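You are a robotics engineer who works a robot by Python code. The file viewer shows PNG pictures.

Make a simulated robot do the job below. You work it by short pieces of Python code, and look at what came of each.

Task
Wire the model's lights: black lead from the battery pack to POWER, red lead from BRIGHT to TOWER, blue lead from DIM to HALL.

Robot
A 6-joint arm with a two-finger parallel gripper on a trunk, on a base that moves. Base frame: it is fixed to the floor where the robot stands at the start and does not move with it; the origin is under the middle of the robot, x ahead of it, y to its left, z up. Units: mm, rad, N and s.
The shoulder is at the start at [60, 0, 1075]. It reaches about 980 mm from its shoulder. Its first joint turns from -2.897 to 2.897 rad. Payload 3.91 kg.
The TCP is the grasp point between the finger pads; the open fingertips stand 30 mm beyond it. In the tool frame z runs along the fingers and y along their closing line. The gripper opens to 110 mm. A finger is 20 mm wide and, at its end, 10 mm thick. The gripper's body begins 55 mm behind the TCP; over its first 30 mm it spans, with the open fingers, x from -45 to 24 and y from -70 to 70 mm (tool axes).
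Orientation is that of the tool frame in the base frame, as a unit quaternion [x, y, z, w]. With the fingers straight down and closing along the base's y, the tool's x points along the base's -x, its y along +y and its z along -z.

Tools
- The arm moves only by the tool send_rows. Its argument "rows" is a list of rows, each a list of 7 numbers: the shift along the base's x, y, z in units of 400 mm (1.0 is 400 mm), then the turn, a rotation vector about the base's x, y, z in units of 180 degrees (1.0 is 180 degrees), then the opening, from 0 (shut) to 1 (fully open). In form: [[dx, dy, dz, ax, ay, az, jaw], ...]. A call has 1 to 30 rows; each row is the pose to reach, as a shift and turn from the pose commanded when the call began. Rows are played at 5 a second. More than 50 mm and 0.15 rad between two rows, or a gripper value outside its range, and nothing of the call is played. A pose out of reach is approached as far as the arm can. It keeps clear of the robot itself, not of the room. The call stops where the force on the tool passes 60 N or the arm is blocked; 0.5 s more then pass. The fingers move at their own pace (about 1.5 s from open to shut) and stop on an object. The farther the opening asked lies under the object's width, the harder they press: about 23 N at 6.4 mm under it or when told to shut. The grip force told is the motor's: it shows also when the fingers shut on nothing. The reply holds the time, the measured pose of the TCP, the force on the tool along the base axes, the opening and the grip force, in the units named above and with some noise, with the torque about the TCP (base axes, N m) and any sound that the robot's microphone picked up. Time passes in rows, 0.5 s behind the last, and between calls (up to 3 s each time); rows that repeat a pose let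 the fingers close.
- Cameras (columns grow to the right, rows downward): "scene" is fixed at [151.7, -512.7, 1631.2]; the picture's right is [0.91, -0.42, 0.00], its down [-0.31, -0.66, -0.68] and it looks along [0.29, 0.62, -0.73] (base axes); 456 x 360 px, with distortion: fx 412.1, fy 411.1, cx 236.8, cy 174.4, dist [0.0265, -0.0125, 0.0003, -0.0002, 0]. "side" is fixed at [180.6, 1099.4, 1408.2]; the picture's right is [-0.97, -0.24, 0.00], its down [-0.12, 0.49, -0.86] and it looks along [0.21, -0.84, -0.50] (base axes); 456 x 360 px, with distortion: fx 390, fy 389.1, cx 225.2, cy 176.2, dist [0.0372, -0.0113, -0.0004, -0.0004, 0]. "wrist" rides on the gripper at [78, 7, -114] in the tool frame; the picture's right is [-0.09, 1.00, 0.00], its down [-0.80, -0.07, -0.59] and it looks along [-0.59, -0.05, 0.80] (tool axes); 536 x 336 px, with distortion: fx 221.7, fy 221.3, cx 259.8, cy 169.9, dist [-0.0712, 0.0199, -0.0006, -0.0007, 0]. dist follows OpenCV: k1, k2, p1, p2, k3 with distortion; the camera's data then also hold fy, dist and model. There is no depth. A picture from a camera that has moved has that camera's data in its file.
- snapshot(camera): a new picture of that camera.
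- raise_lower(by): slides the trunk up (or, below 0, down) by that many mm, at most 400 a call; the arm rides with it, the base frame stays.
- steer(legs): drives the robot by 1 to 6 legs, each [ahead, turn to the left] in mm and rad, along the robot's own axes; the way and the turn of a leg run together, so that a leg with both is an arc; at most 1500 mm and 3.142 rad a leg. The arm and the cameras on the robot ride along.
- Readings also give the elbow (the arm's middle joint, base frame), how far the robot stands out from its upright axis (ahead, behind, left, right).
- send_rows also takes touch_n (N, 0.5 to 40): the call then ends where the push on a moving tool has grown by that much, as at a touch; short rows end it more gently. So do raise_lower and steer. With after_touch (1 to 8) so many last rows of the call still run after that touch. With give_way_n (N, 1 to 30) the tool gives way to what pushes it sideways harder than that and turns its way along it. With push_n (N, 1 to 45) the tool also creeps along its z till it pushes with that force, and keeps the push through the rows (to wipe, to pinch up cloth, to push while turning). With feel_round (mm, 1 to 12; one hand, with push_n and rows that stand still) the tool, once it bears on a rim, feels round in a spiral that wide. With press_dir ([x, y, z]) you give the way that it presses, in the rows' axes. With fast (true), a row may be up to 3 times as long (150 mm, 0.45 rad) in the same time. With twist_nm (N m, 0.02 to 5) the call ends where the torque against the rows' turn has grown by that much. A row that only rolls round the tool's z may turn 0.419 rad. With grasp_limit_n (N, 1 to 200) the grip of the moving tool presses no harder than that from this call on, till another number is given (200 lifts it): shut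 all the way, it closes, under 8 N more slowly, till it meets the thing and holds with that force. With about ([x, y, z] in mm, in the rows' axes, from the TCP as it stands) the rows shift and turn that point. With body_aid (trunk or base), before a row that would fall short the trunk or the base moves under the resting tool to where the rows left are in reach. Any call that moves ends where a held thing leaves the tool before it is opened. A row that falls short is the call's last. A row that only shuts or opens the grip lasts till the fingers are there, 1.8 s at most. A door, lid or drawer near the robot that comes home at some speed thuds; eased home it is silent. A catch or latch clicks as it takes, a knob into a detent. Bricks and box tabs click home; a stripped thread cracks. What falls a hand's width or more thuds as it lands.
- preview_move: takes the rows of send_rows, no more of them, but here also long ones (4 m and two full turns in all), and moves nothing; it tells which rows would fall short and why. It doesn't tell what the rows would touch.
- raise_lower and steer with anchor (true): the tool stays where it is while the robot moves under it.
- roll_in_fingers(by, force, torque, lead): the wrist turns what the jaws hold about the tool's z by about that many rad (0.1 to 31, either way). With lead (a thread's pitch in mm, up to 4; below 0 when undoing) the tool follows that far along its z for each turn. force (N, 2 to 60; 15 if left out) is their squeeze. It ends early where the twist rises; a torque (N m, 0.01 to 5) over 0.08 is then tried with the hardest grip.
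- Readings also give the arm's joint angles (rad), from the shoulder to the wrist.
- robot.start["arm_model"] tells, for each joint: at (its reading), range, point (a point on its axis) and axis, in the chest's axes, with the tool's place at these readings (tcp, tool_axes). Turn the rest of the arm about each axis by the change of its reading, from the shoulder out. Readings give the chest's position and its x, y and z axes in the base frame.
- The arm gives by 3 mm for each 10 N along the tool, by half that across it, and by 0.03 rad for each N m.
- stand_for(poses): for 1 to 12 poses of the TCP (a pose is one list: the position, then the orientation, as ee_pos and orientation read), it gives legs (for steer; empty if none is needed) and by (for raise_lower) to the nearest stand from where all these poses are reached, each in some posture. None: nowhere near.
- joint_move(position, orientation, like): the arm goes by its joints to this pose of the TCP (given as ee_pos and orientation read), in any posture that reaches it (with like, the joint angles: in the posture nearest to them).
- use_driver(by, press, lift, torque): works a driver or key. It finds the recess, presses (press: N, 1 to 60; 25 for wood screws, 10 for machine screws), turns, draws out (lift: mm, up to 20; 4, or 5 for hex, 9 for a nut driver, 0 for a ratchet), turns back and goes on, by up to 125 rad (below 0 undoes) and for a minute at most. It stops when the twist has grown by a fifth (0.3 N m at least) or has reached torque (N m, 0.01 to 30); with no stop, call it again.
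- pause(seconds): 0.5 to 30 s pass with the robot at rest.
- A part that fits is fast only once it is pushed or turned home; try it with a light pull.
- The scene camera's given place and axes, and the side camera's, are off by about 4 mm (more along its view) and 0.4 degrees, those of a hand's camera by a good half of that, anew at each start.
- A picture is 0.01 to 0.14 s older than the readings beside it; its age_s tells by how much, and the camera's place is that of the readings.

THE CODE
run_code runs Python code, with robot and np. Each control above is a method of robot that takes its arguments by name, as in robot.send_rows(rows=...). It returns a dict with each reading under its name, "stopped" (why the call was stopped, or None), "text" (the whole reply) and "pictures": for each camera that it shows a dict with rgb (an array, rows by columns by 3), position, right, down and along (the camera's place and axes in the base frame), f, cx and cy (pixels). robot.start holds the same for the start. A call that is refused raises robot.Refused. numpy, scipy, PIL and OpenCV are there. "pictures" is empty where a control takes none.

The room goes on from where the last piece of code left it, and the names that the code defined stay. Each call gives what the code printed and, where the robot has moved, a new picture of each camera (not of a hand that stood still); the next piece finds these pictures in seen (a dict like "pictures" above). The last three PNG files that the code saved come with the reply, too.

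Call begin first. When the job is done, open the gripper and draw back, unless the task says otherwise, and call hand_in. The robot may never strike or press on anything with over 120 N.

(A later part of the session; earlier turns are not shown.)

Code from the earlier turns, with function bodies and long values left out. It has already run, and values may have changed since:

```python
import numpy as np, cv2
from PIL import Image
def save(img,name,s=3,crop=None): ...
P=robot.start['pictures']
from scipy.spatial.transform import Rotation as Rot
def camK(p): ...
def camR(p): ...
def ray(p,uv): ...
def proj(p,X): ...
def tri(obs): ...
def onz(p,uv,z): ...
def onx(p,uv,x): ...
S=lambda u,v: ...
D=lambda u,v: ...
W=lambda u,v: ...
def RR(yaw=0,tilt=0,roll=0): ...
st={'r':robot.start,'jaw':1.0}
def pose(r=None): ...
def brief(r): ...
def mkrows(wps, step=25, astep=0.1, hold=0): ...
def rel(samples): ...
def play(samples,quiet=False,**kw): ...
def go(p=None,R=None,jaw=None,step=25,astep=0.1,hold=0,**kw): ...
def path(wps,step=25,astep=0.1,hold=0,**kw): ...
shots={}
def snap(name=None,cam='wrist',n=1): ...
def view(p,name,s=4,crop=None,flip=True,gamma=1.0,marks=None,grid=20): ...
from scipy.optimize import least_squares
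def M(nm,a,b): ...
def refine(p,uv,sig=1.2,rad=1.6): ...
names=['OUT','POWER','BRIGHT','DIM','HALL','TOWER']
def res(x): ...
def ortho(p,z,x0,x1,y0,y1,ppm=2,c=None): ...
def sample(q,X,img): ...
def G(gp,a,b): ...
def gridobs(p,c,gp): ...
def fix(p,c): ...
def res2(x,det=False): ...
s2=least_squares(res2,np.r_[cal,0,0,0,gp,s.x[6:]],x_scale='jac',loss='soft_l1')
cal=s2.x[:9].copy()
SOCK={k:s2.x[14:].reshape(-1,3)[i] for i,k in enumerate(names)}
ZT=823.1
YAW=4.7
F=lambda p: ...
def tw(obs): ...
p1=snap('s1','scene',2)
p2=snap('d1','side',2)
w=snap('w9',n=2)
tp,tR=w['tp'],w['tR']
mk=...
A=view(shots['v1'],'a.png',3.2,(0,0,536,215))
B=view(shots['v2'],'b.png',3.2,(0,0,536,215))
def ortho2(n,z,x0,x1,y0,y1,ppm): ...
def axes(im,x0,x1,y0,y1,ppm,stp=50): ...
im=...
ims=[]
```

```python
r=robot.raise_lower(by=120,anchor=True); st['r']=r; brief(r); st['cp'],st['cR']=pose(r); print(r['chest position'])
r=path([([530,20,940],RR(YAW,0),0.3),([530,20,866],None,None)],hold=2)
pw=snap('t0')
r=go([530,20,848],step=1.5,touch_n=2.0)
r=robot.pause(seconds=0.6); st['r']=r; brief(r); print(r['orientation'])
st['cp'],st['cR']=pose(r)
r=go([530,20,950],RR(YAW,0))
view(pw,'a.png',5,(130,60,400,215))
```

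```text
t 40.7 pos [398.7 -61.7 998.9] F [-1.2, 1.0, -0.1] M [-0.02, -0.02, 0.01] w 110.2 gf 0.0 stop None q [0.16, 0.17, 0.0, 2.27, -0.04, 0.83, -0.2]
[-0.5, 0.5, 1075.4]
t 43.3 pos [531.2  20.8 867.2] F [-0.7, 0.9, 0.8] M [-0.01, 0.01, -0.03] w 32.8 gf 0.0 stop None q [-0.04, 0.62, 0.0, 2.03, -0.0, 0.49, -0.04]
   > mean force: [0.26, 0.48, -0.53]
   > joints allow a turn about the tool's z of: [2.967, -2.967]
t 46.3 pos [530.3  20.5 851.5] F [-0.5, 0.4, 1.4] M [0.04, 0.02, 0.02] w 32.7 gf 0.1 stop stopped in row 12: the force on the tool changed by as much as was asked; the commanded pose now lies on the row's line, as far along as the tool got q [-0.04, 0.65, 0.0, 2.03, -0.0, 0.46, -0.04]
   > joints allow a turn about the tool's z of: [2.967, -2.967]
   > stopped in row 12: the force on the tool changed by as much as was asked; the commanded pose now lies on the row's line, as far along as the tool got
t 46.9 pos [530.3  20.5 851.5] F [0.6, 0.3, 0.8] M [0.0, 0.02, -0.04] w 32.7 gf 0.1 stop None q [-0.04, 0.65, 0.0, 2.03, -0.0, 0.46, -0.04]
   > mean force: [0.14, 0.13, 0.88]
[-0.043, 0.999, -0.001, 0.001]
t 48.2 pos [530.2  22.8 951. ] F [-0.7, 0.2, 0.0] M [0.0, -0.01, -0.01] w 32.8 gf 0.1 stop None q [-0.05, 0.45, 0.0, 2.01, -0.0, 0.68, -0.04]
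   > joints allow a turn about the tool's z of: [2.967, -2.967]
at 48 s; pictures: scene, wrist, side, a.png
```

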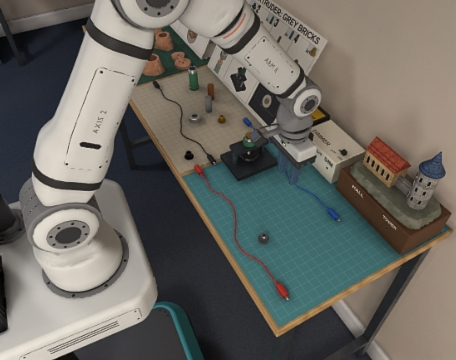

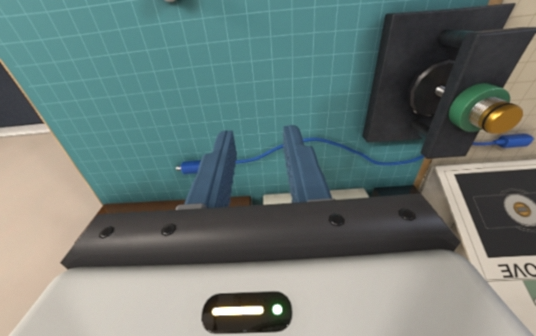

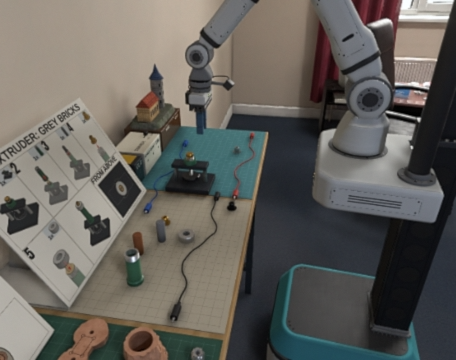

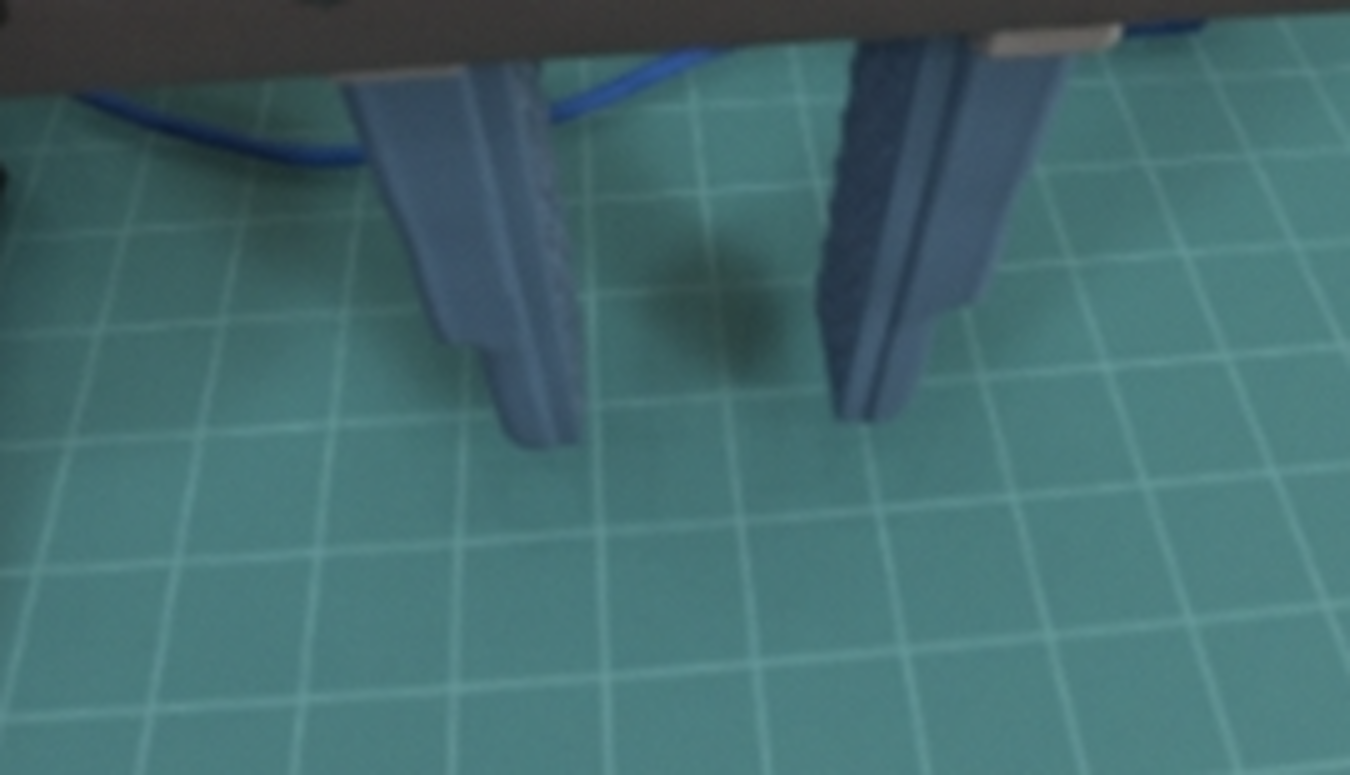

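```python
def trunk(by,anchor=True):
    r=robot.raise_lower(by=by,anchor=anchor); st['r']=r; st['cp'],st['cR']=pose(r); print('chest',r['chest position'],r['stopped']); return r
def settle(p,R,n=3,tol=0.35,quiet=True,**kw):
    # bring the measured pose onto (p,R)
    p=np.array(p,float)
    for i in range(n):
        mp,mR=pose(); e=p-mp; er=Rot.from_matrix(R@mR.T)
        if np.linalg.norm(e)<tol and er.magnitude()<0.006: break
        st['cp'],st['cR']=mp,mR
        r=go(p,R,step=10,hold=1,quiet=True,**kw)
        if r['stopped']: break
    else:
        pass
    if not st['r']['stopped']: st['cp'],st['cR']=pose()
    if not quiet: brief(st['r'])
    return st['r']
ZTIP=821.7; HP=6.5
def graspPose(cxy,head,tilt,back=1.5,clear=1.0):
    R=RR(head,tilt); t=np.radians(tilt); h=np.array([np.cos(np.radians(head)),np.sin(np.radians(head)),0])
    ztip=ZTIP+clear+10*np.sin(abs(t)); c=np.array([cxy[0],cxy[1],ZTIP+HP])-back*h
    tip=c+R[:,2]*(c[2]-ztip)/np.cos(t)
    return tip-30*R[:,2],R
def plugview(p,cxy,head,name=None,z=None,half=(32,22),ppm=10,gamma=1.0):
    # ortho picture at the plug's axis height, heading up; marks of the expected outline
    z=ZT+HP if z is None else z
    h=np.array([np.cos(np.radians(head)),np.sin(np.radians(head)),0]); l=np.array([-h[1],h[0],0])
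    a=half[0]-np.arange(2*half[0]*ppm)/ppm; b=half[1]-np.arange(2*half[1]*ppm)/ppm
    AA,BB=np.meshgrid(a,b,indexing='ij'); X=np.array([cxy[0],cxy[1],z])+AA[...,None]*h+BB[...,None]*l
    q=F(p); im,_,_=sample(q,X,p['rgb']); im=np.ascontiguousarray((255*(im/255.)**gamma).astype(np.uint8))
    c=np.array([cxy[0],cxy[1],z]); o=q['position']
    def T(Y):
        Y=o+(Y-o)*(z-o[2])/(Y[2]-o[2]); d=Y-c; return (int(round((half[1]-d@l)*ppm)),int(round((half[0]-d@h)*ppm)))
    oc=[(6.5,4),(4,6.5),(-4,6.5),(-6.5,4),(-6.5,-4),(-4,-6.5),(4,-6.5),(6.5,-4)]
    for e in (-14,14):
        for u,v in oc: cv2.circle(im,T(c+e*h+u*l+np.array([0,0,v])),1,(255,255,0),-1)
    for e in (23.5,-24): cv2.drawMarker(im,T(c+e*h),(0,255,0),cv2.MARKER_CROSS,9,1)
    if name: Image.fromarray(im).save(name)
    return im
trunk(-85)
r=path([([520,20,1010],RR(YAW,0),0.32),([540,330,1010],RR(92.5,10),None)],step=30,astep=0.12)
gp_,gR=graspPose((579.5,338.3),92.5,10)
r=go(gp_+[0,0,70],gR,step=20,hold=1); settle(gp_+[0,0,70],gR,quiet=False)
p=snap('b1',n=2)
Image.fromarray(np.hstack([plugview(q,(579.5,338.3),92.5) for q in (p,shots['v1'],shots['v2'])])).save('a.png')
```

```text
chest [-0.4, -0.4, 992.2] None
t 53.4 pos [ 538.4  329.5 1009. ] F [0.2, 0.3, -0.5] M [-0.01, 0.04, -0.05] w 35.2 gf 0.0 stop None q [-0.55, 0.46, 0.0, 1.54, 0.17, 1.06, -1.14]
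   > joints allow a turn about the tool's z of: [4.014, -1.745]
t 55.0 pos [579.9 332.5 923.7] F [0.6, 0.7, -1.4] M [-0.03, -0.01, 0.01] w 35.2 gf 0.2 stop None q [-0.52, 0.64, 0.0, 1.5, 0.19, 0.94, -1.2]
   > joints allow a turn about the tool's z of: [4.189, -1.745]
t 56.7 pos [579.2 332.4 924.1] F [-0.8, 0.4, 1.4] M [0.02, 0.0, 0.0] w 35.2 gf 0.1 stop None q [-0.52, 0.63, 0.0, 1.5, 0.19, 0.94, -1.2]
   > joints allow a turn about the tool's z of: [4.189, -1.745]
at 57 s; pictures: scene, wrist, side, a.png
```

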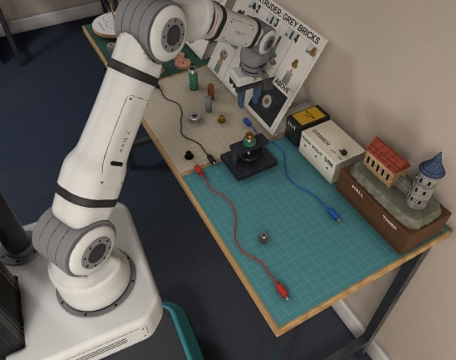

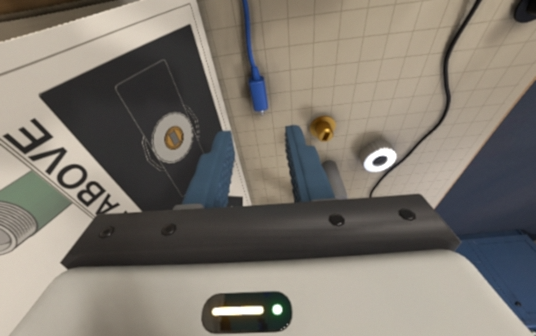

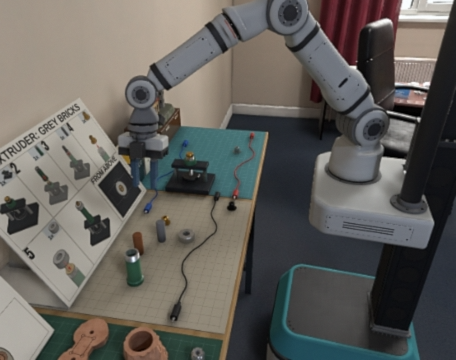

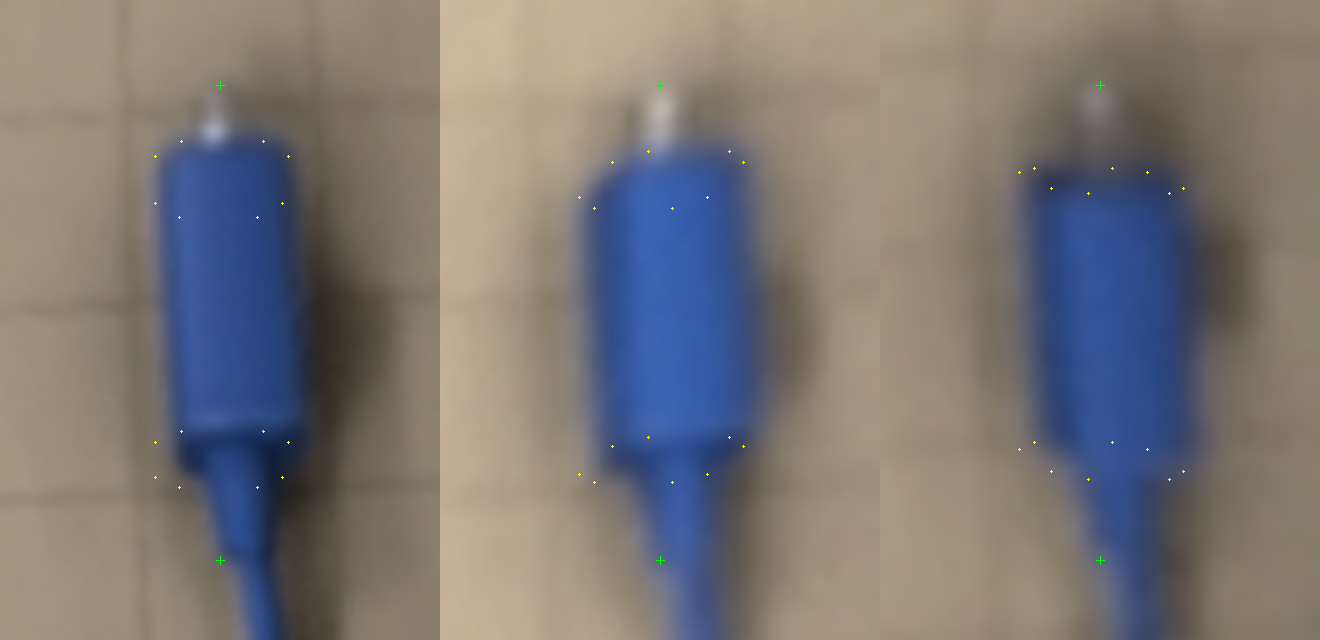

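```python
def grab(cxy,head,tilt,jaw=0.3,back=1.5,name='g'):
    gp_,gR=graspPose(cxy,head,tilt,back)
    r=go(gp_+[0,0,18],gR,jaw,step=10,hold=1,touch_n=4,quiet=True)
    if r['stopped']: return r
    settle(gp_+[0,0,18],gR)
    r=go(gp_,gR,step=3,hold=1,touch_n=3,quiet=True)
    if r['stopped']: return r
    settle(gp_,gR,n=2,quiet=False)
    snap(name+'_pre')
    r=go(None,None,0.0,hold=3)
    snap(name+'_shut')
    return r
r=grab((580.6,339),95.2,10,name='bL')
Image.fromarray(np.hstack([cv2.resize(shots[n]['rgb'][90:215,200:320][::-1,::-1],None,fx=6,fy=6,interpolation=cv2.INTER_CUBIC) for n in('bL_pre','bL_shut')])).save('a.png')
```

```text
t 63.7 pos [581.5 333.7 853.3] F [-0.3, -0.7, 0.0] M [-0.04, 0.0, 0.03] w 32.5 gf 0.1 stop None q [-0.52, 0.73, 0.0, 1.54, 0.21, 0.81, -1.28]
   > joints allow a turn about the tool's z of: [4.189, -1.571]
t 65.0 pos [581.6 333.7 853.2] F [-0.4, -0.9, 0.2] M [0.03, 0.01, -0.01] w 12.7 gf 22.8 stop None q [-0.52, 0.73, 0.0, 1.54, 0.21, 0.81, -1.28]
   > mean force: [-0.48, 0.15, 0.78]
   > joints allow a turn about the tool's z of: [4.189, -1.571]
at 65 s; pictures: scene, wrist, side, a.png
```

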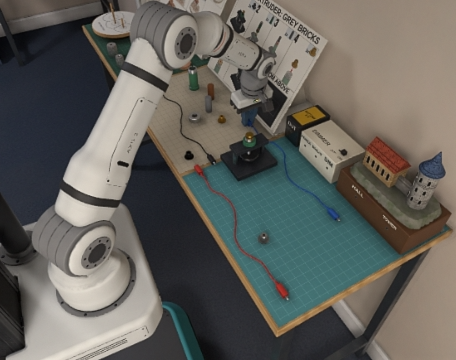

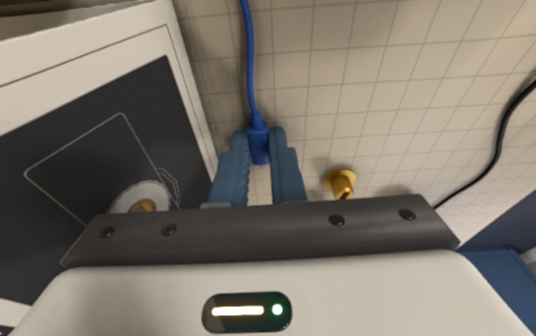

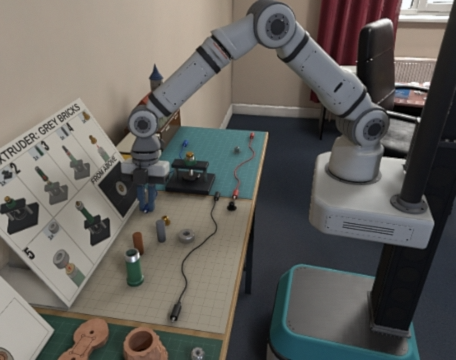

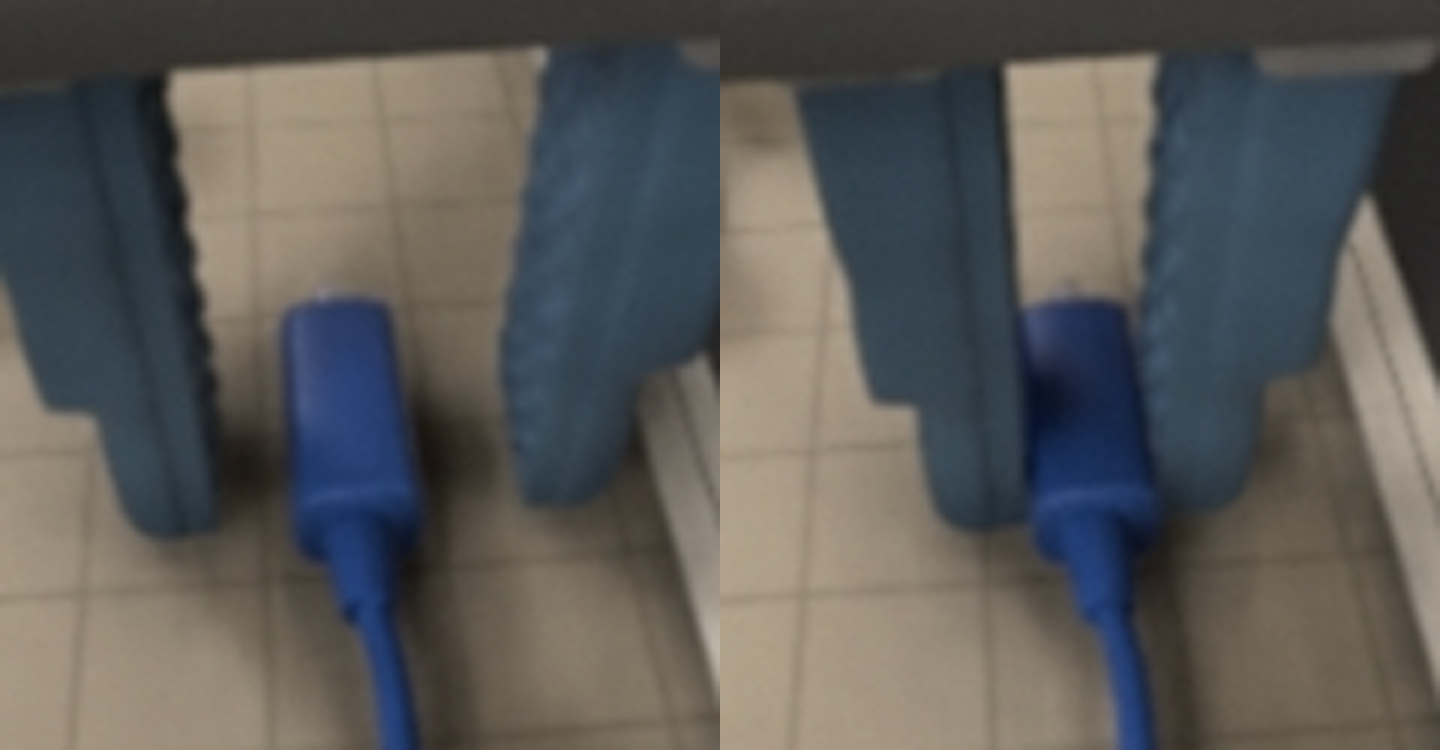

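```python
r=path([([582,322,900],None,None),([585,285,1000],None,None),([590,230,1060],None,None)],step=15,hold=2)
snap('bL_up')
def ext(c1=(130,60,456,340),c2=(60,20,300,300),s1=3,s2=3):
    a=snap(None,'scene');b=snap(None,'side')
    A=view(a,'a.png',s1,c1,flip=False);B=view(b,'b.png',s2,c2,flip=False); return A,B
A,B=ext()
```

```text
t 69.1 pos [ 592.3  228.4 1060.1] F [0.3, -0.4, 0.0] M [-0.01, -0.02, -0.05] w 12.7 gf 23.0 stop None q [-0.35, 0.44, 0.0, 1.44, 0.17, 1.22, -1.37]
   > mean force: [-0.21, 0.11, -0.1]
   > joints allow a turn about the tool's z of: [4.363, -1.571]
at 69 s; pictures: scene, wrist, side, a.png, b.png
```

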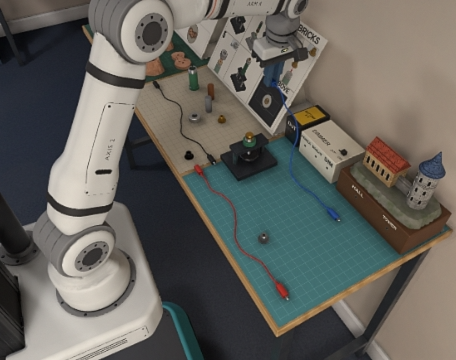

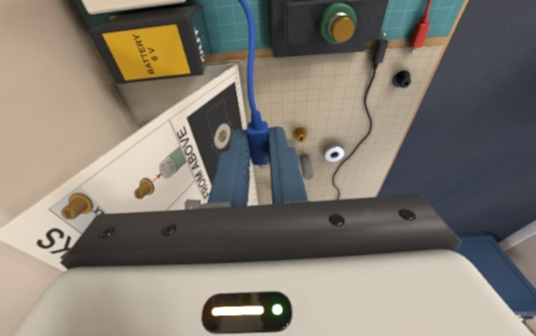

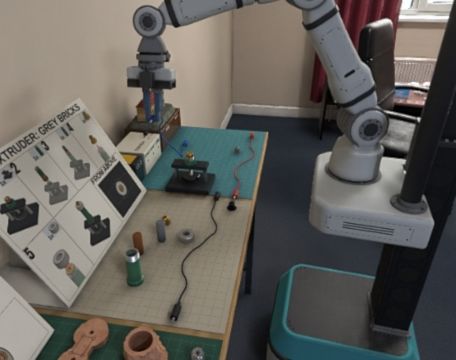

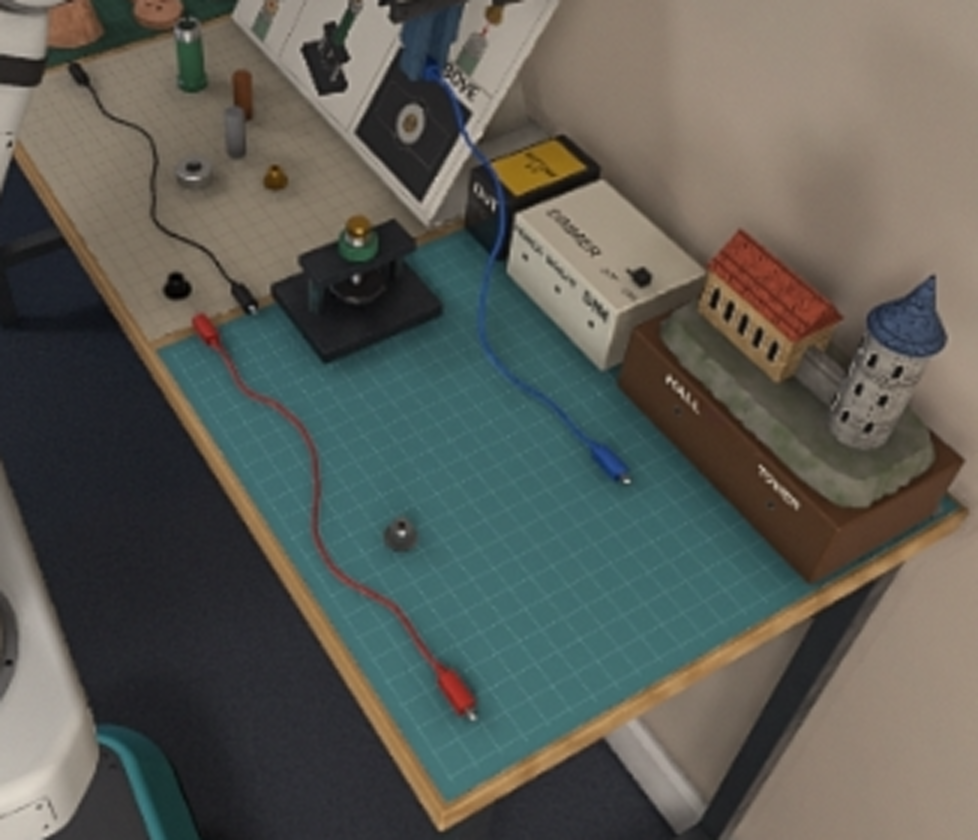

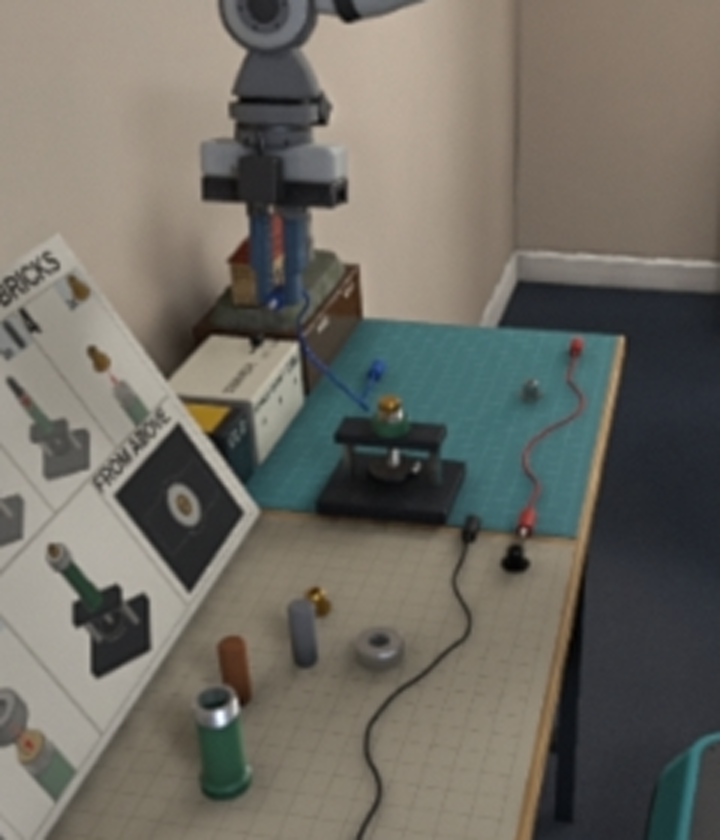

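```python
r=path([([590,150,1130],None,None),([585,80,1190],None,None),([570,50,1230],None,None)],step=12,hold=3)
A,B=ext((130,0,456,340),(60,0,300,300))
```

```text
t 74.5 pos [ 568.8   48.  1231.3] F [-0.2, 0.2, -0.8] M [-0.04, 0.01, 0.01] w 12.7 gf 23.2 stop None q [-0.03, 0.28, 0.0, 1.22, 0.17, 1.65, -1.62]
   > mean force: [0.29, 0.05, -0.04]
   > joints allow a turn about the tool's z of: [4.538, -1.396]
at 75 s; pictures: scene, wrist, side, a.png, b.png
```

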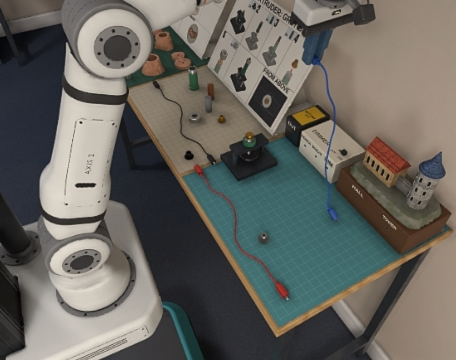

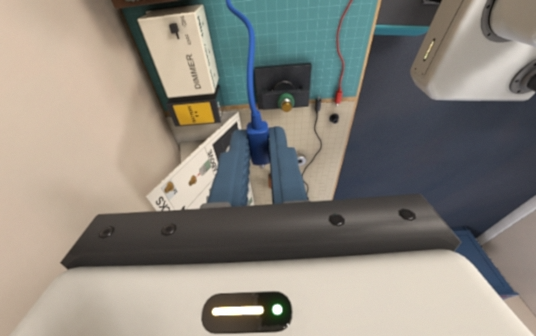

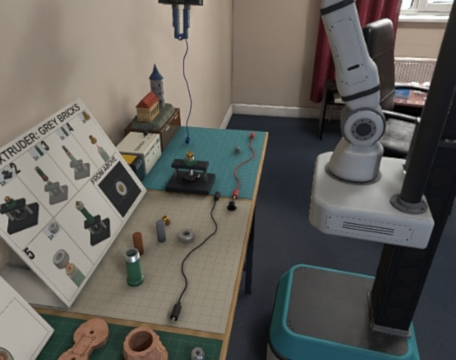

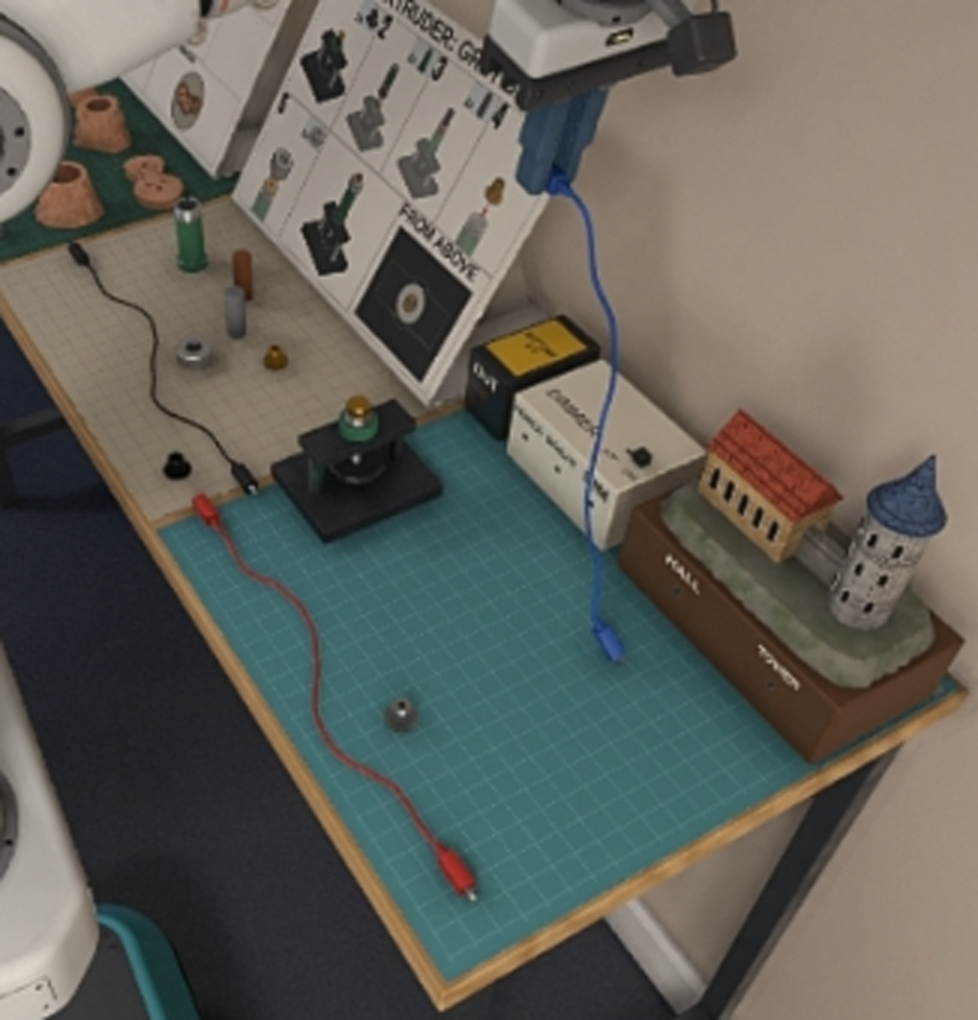

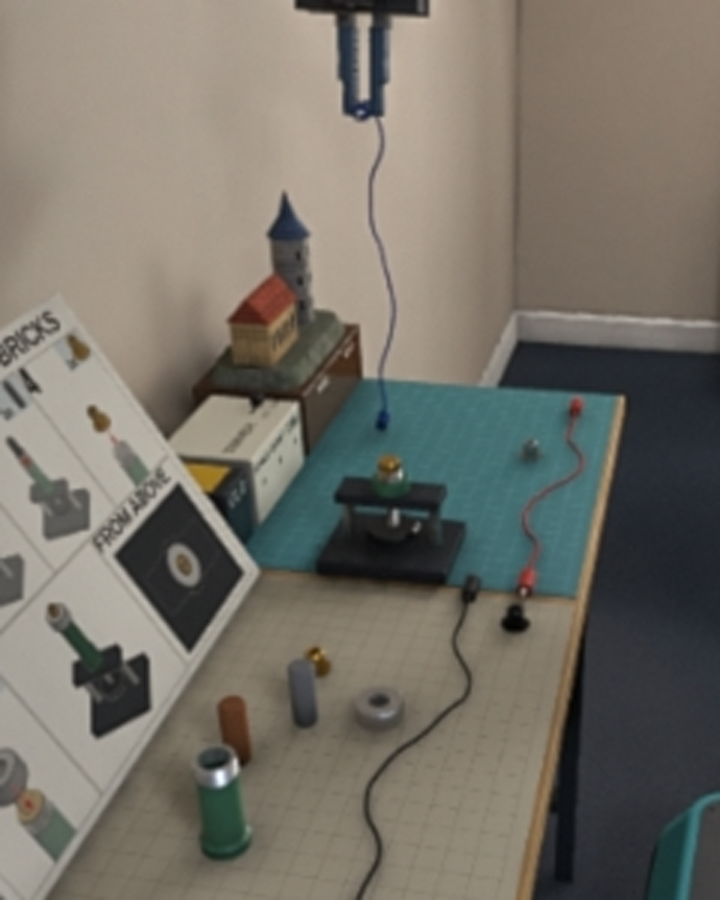

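```python
r=path([([565,35,1275],None,None),([490,-110,1275],None,None)],step=10,hold=5)
known=[(SOCK['DIM'],S(789,432),D(392,385)),(SOCK['BRIGHT'],S(743,386),D(374,412)),(SOCK['POWER'],S(700,343),D(355,437)),(SOCK['HALL'],S(903,548),None),(SOCK['TOWER'],S(1028,674),None),
([513.3,190.8,921.7],S(478,295),D(520,414)),([580.6,339,829.6],S(470,248),D(352,630)),([619,-62,829.6],S(814,616),D(502,374)),([407,-189,829.6],S(609,922),D(768,342)),([376,213,829.6],S(273,440),D(702,575)),([423,236,829.6],S(325,395),D(629,583)),([391,635,829.6],S(105,99),D(465,1045))]
ecal={}
for i,c in((1,'scene'),(2,'side')):
    f=lambda x:np.r_[np.concatenate([(proj(fix(P[c],x),k[0])-k[i][1])/.5 for k in known if k[i]]),x[:3]/6,x[3:]/.008]
    ss=least_squares(f,np.zeros(6),x_scale='jac'); ecal[c]=ss.x; print(c,ss.x[:3],np.degrees(ss.x[3:]),np.sqrt(np.mean(ss.fun[:-6]**2))*.5)
def FF(p):
    if abs(p['f']-412.1)<1: return fix(p,ecal['scene'])
    if abs(p['f']-390)<1: return fix(p,ecal['side'])
    return fix(p,cal)
def tw(obs): return tri([(FF(p),uv) for p,uv in obs])
def oz(o,z): return onz(FF(o[0]),o[1],z)
A,B=ext((130,0,456,340),(60,0,300,300))
```

```text
t 80.1 pos [ 492.4 -111.6 1274.8] F [0.2, 0.7, -0.4] M [0.02, -0.01, 0.0] w 12.7 gf 22.6 stop None q [0.32, 0.15, 0.0, 1.26, 0.16, 1.79, -1.96]
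   > mean force: [0.02, -0.12, -0.26]
   > joints allow a turn about the tool's z of: [4.887, -1.047]
scene [-2.2   9.95 -1.55] [ 0.01 -0.14  0.29] 0.35731219139411047
side [-2.9   3.13  1.77] [-0.3  -0.05  0.43] 0.3517490847425372
at 81 s; pictures: scene, wrist, side, a.png, b.png
```

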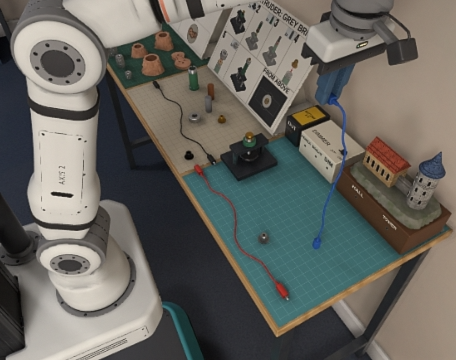

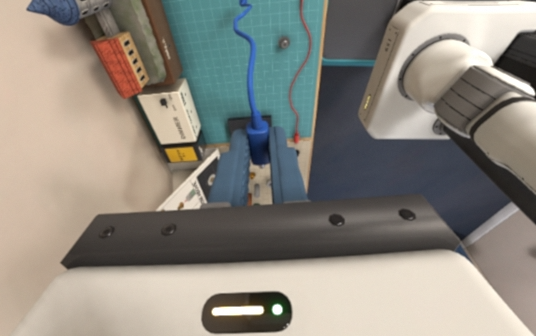

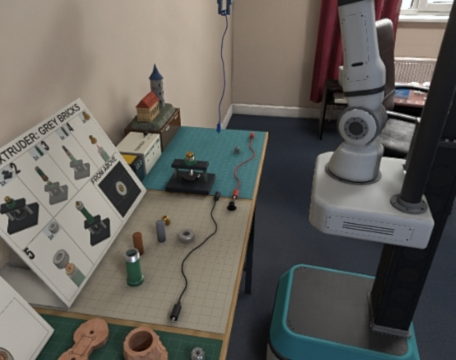

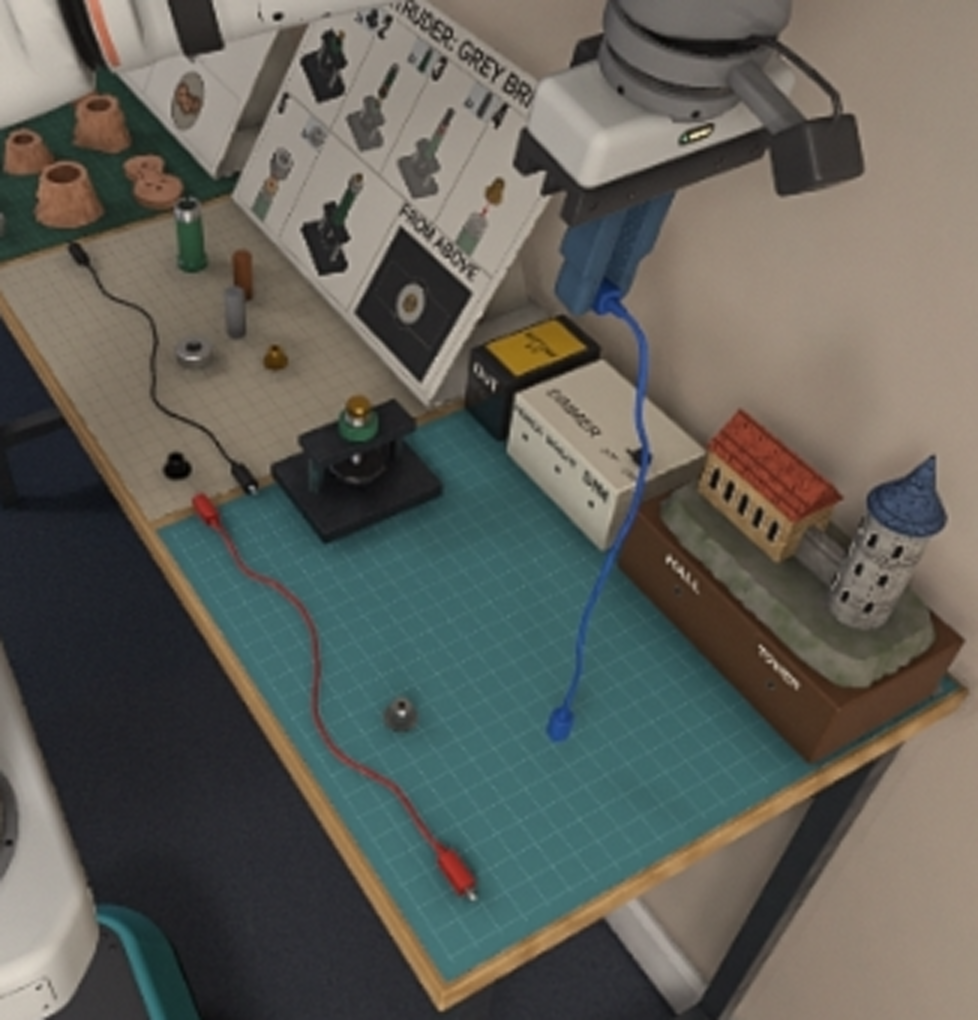

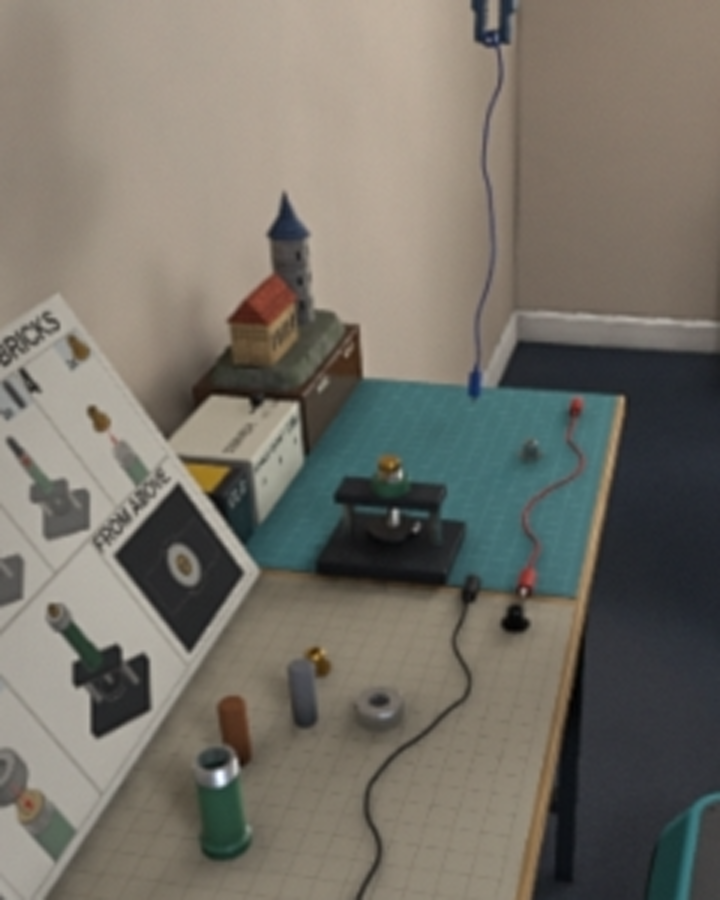

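```python
hp,e=tw([A(560,723),B(475,383)]); print(hp,e,hp-pose()[0])
off=hp-pose()[0]
tgt=np.array([540,-192])-off[:2]; ztouch=ZT+23-off[2]; print(tgt,ztouch)
R1=RR(103,10)
r=path([([*tgt,ztouch+15],R1,None)],step=8,astep=0.03,hold=5)
r=path([([tgt[0]-2,tgt[1]+8,ztouch-2],None,None),([tgt[0]-12,tgt[1]+45,ztouch-22],None,None),([tgt[0]-28,tgt[1]+95,ztouch-65],None,None)],step=7,hold=2)
A,B=ext((130,0,456,340),(60,0,300,300))
```

```text
[ 519.74 -132.91  869.74] [0.5, 0.5] [  27.34  -21.31 -405.06]
[ 512.66 -170.69] 1251.159311641717
t 86.6 pos [ 513.3 -171.8 1266. ] F [0.2, 0.2, 0.2] M [0.01, 0.0, 0.03] w 12.7 gf 22.8 stop None q [0.42, 0.28, 0.0, 1.11, 0.14, 1.85, -2.18]
   > mean force: [-0.11, -0.08, -0.65]
   > joints allow a turn about the tool's z of: [5.061, -0.698]
t 91.3 pos [ 485.3  -76.  1185.8] F [0.4, 0.0, -0.7] M [-0.04, -0.02, 0.01] w 12.7 gf 23.1 stop None q [0.25, 0.1, 0.0, 1.57, 0.15, 1.56, -2.06]
   > mean force: [-0.19, 0.35, -0.39]
   > joints allow a turn about the tool's z of: [5.061, -0.873]
at 92 s; pictures: scene, wrist, side, a.png, b.png
```

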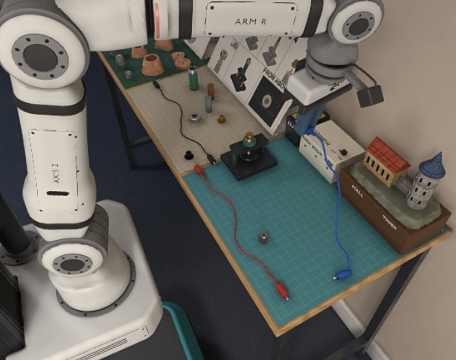

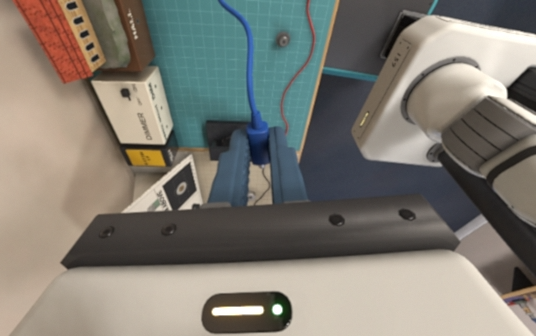

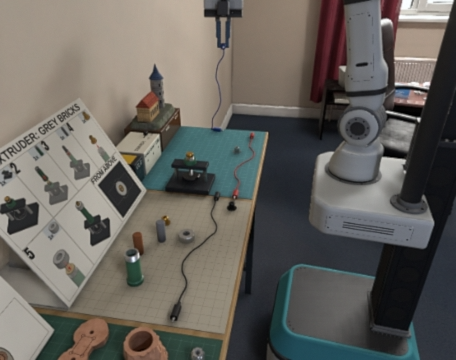

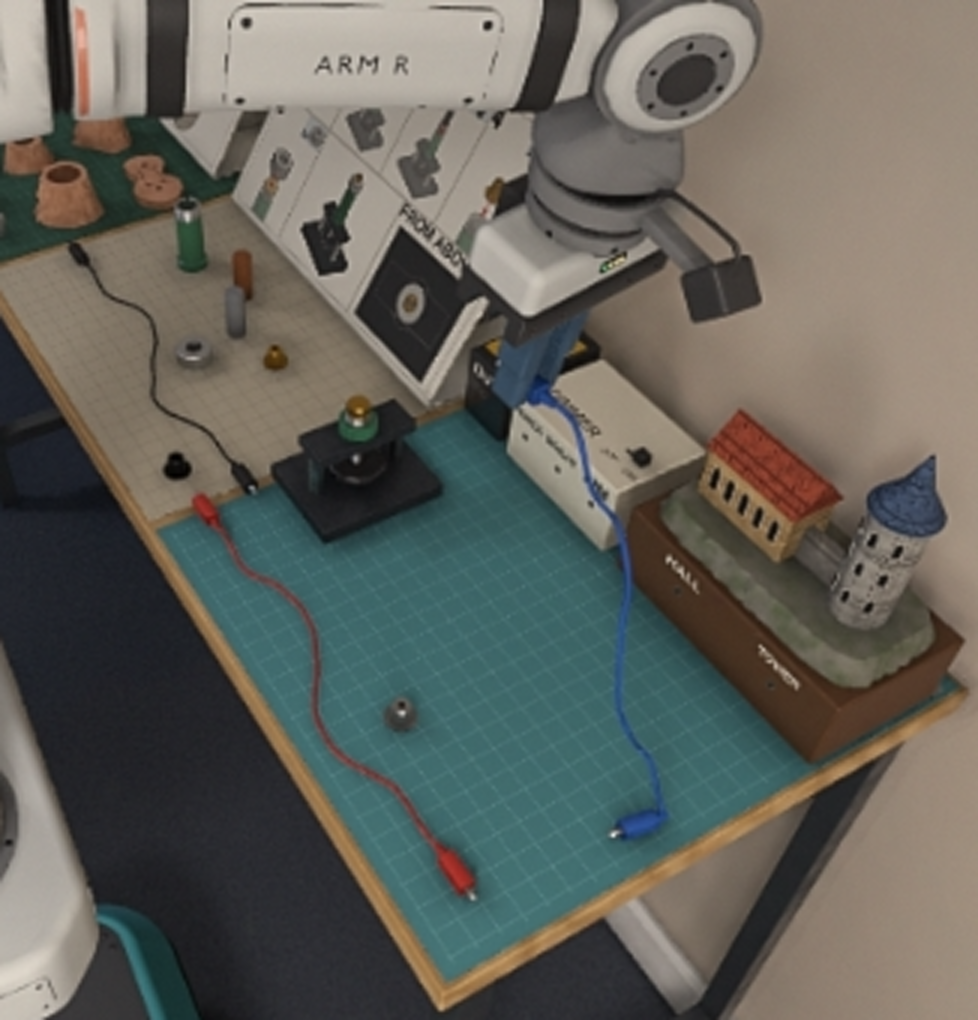

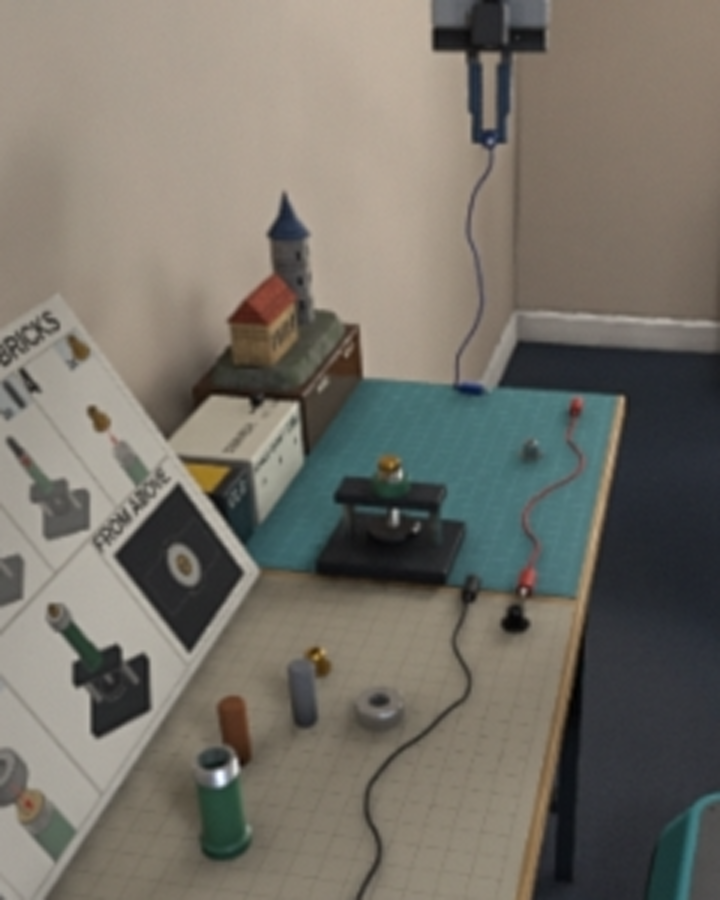

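```python
r=path([([466,5,1140],None,None),([446,78,1062],None,None),([428,135,970],None,None),([418,170,885],RR(100,10),None)],step=9,hold=2)
A,B=ext((130,60,456,340),(60,60,300,300))
```

```text
t 102.1 pos [418.6 168.4 885.7] F [0.3, -0.7, -0.9] M [0.0, 0.0, 0.0] w 12.7 gf 22.7 stop None q [-0.35, 0.27, 0.0, 2.26, 0.31, 0.61, -1.65]
   > mean force: [0.02, -0.07, -0.62]
   > joints allow a turn about the tool's z of: [4.538, -1.222]
at 102 s; pictures: scene, wrist, side, a.png, b.png
```

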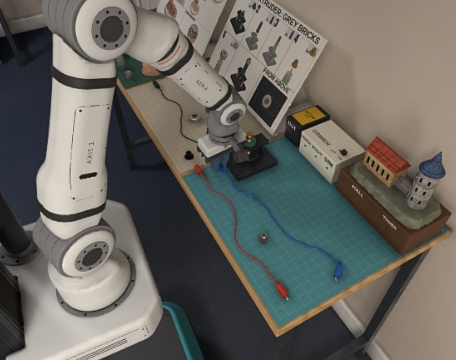

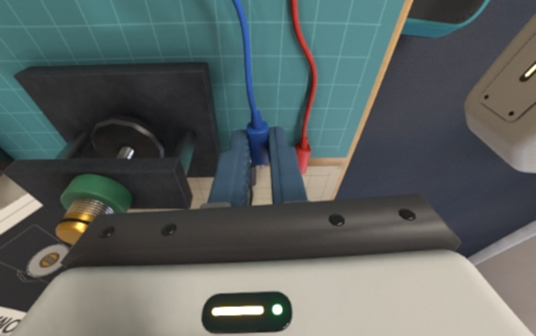

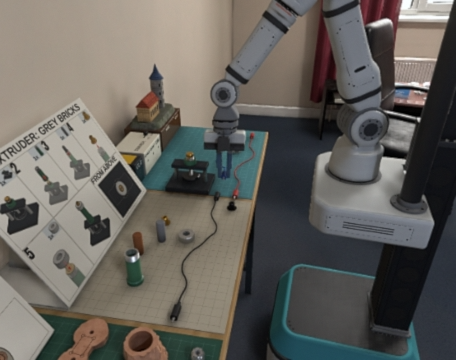

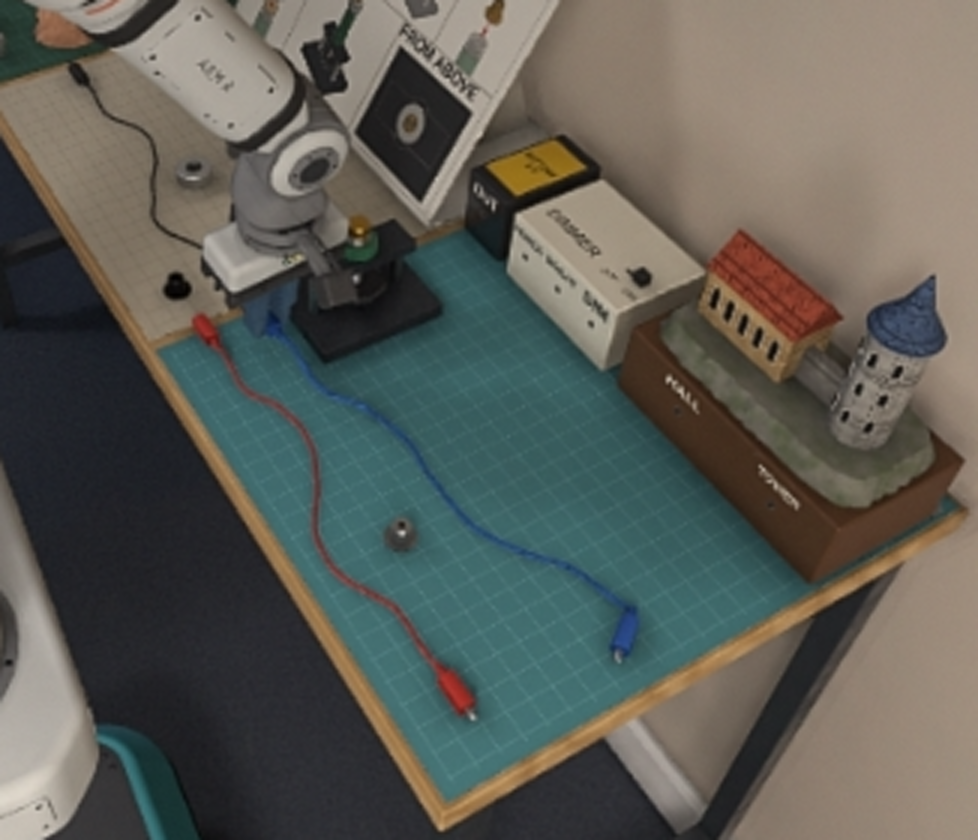

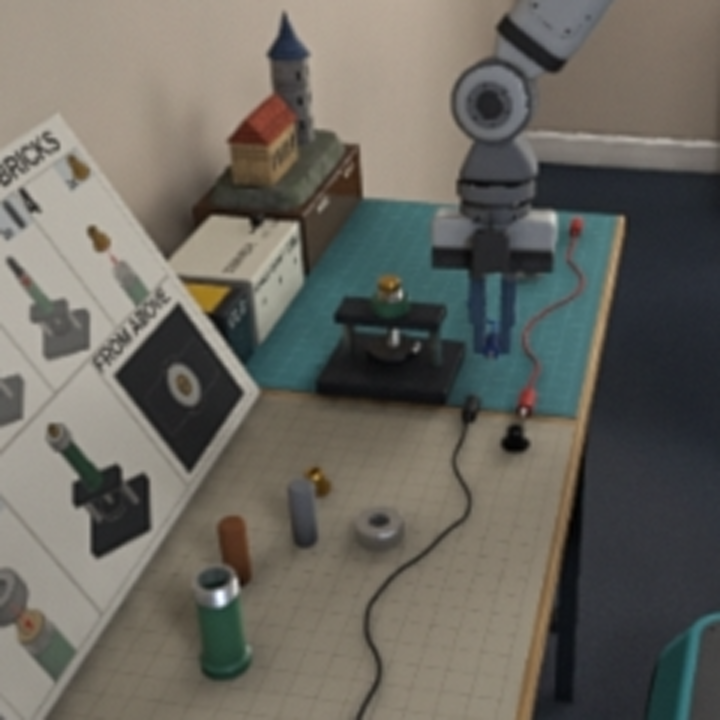

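```python
r=go([417,163,853.3],step=3,hold=1,touch_n=3)
r=go(None,None,0.22,hold=2)
r=go([417,160,930],step=10); snap('bpark')
r=path([([400,170,1000],None,0.3),([391,600,1000],RR(95,15),None)],step=30)
gp_,gR=graspPose((391,635),95,15)
print(robot.preview_move(rows=rel([(gp_,gR,.3)]))['text'])
r=go(gp_+[0,0,60],gR,step=20,hold=1); settle(gp_+[0,0,60],gR,quiet=False)
p=snap('k1',n=2)
Image.fromarray(np.hstack([plugview(q,(391,635),95,gamma=.6) for q in (p,shots['v3'])])).save('a.png')
```

```text
t 104.9 pos [418.9 162.8 854. ] F [-0.3, -0.2, -0.1] M [0.0, 0.0, -0.02] w 12.7 gf 22.5 stop None q [-0.33, 0.34, 0.0, 2.28, 0.36, 0.52, -1.72]
   > joints allow a turn about the tool's z of: [4.712, -1.222]
t 106.1 pos [418.8 162.8 853.8] F [-0.5, 0.0, 0.4] M [-0.02, -0.01, 0.01] w 23.9 gf 0.1 stop None q [-0.33, 0.34, 0.0, 2.28, 0.36, 0.52, -1.72]
   > mean force: [-0.19, 0.08, -0.03]
   > joints allow a turn about the tool's z of: [4.712, -1.222]
t 108.2 pos [417.3 159.1 930.5] F [1.0, 0.6, 0.5] M [-0.02, -0.01, -0.04] w 23.9 gf 0.1 stop None q [-0.33, 0.18, 0.0, 2.22, 0.26, 0.74, -1.62]
   > joints allow a turn about the tool's z of: [4.538, -1.396]
t 112.2 pos [391.8 597.8 999.3] F [0.0, -0.7, -1.1] M [0.01, -0.01, 0.02] w 32.9 gf 0.0 stop None q [-1.02, 0.68, 0.0, 1.22, 0.18, 1.04, -0.72]
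   > joints allow a turn about the tool's z of: [3.665, -2.269]
every row is in reach
t 113.7 pos [392.2 624.7 914.9] F [0.5, 0.2, 0.3] M [0.03, 0.02, 0.0] w 32.9 gf 0.1 stop None q [-1.04, 0.81, 0.0, 1.22, 0.19, 0.91, -0.72]
   > joints allow a turn about the tool's z of: [3.665, -2.269]
t 115.4 pos [391.8 628.4 914.1] F [-0.2, -0.1, 0.9] M [0.03, 0.0, 0.01] w 32.9 gf 0.0 stop None q [-1.04, 0.81, 0.0, 1.21, 0.19, 0.92, -0.72]
   > joints allow a turn about the tool's z of: [3.665, -2.269]
at 115 s; pictures: scene, wrist, side, a.png
```

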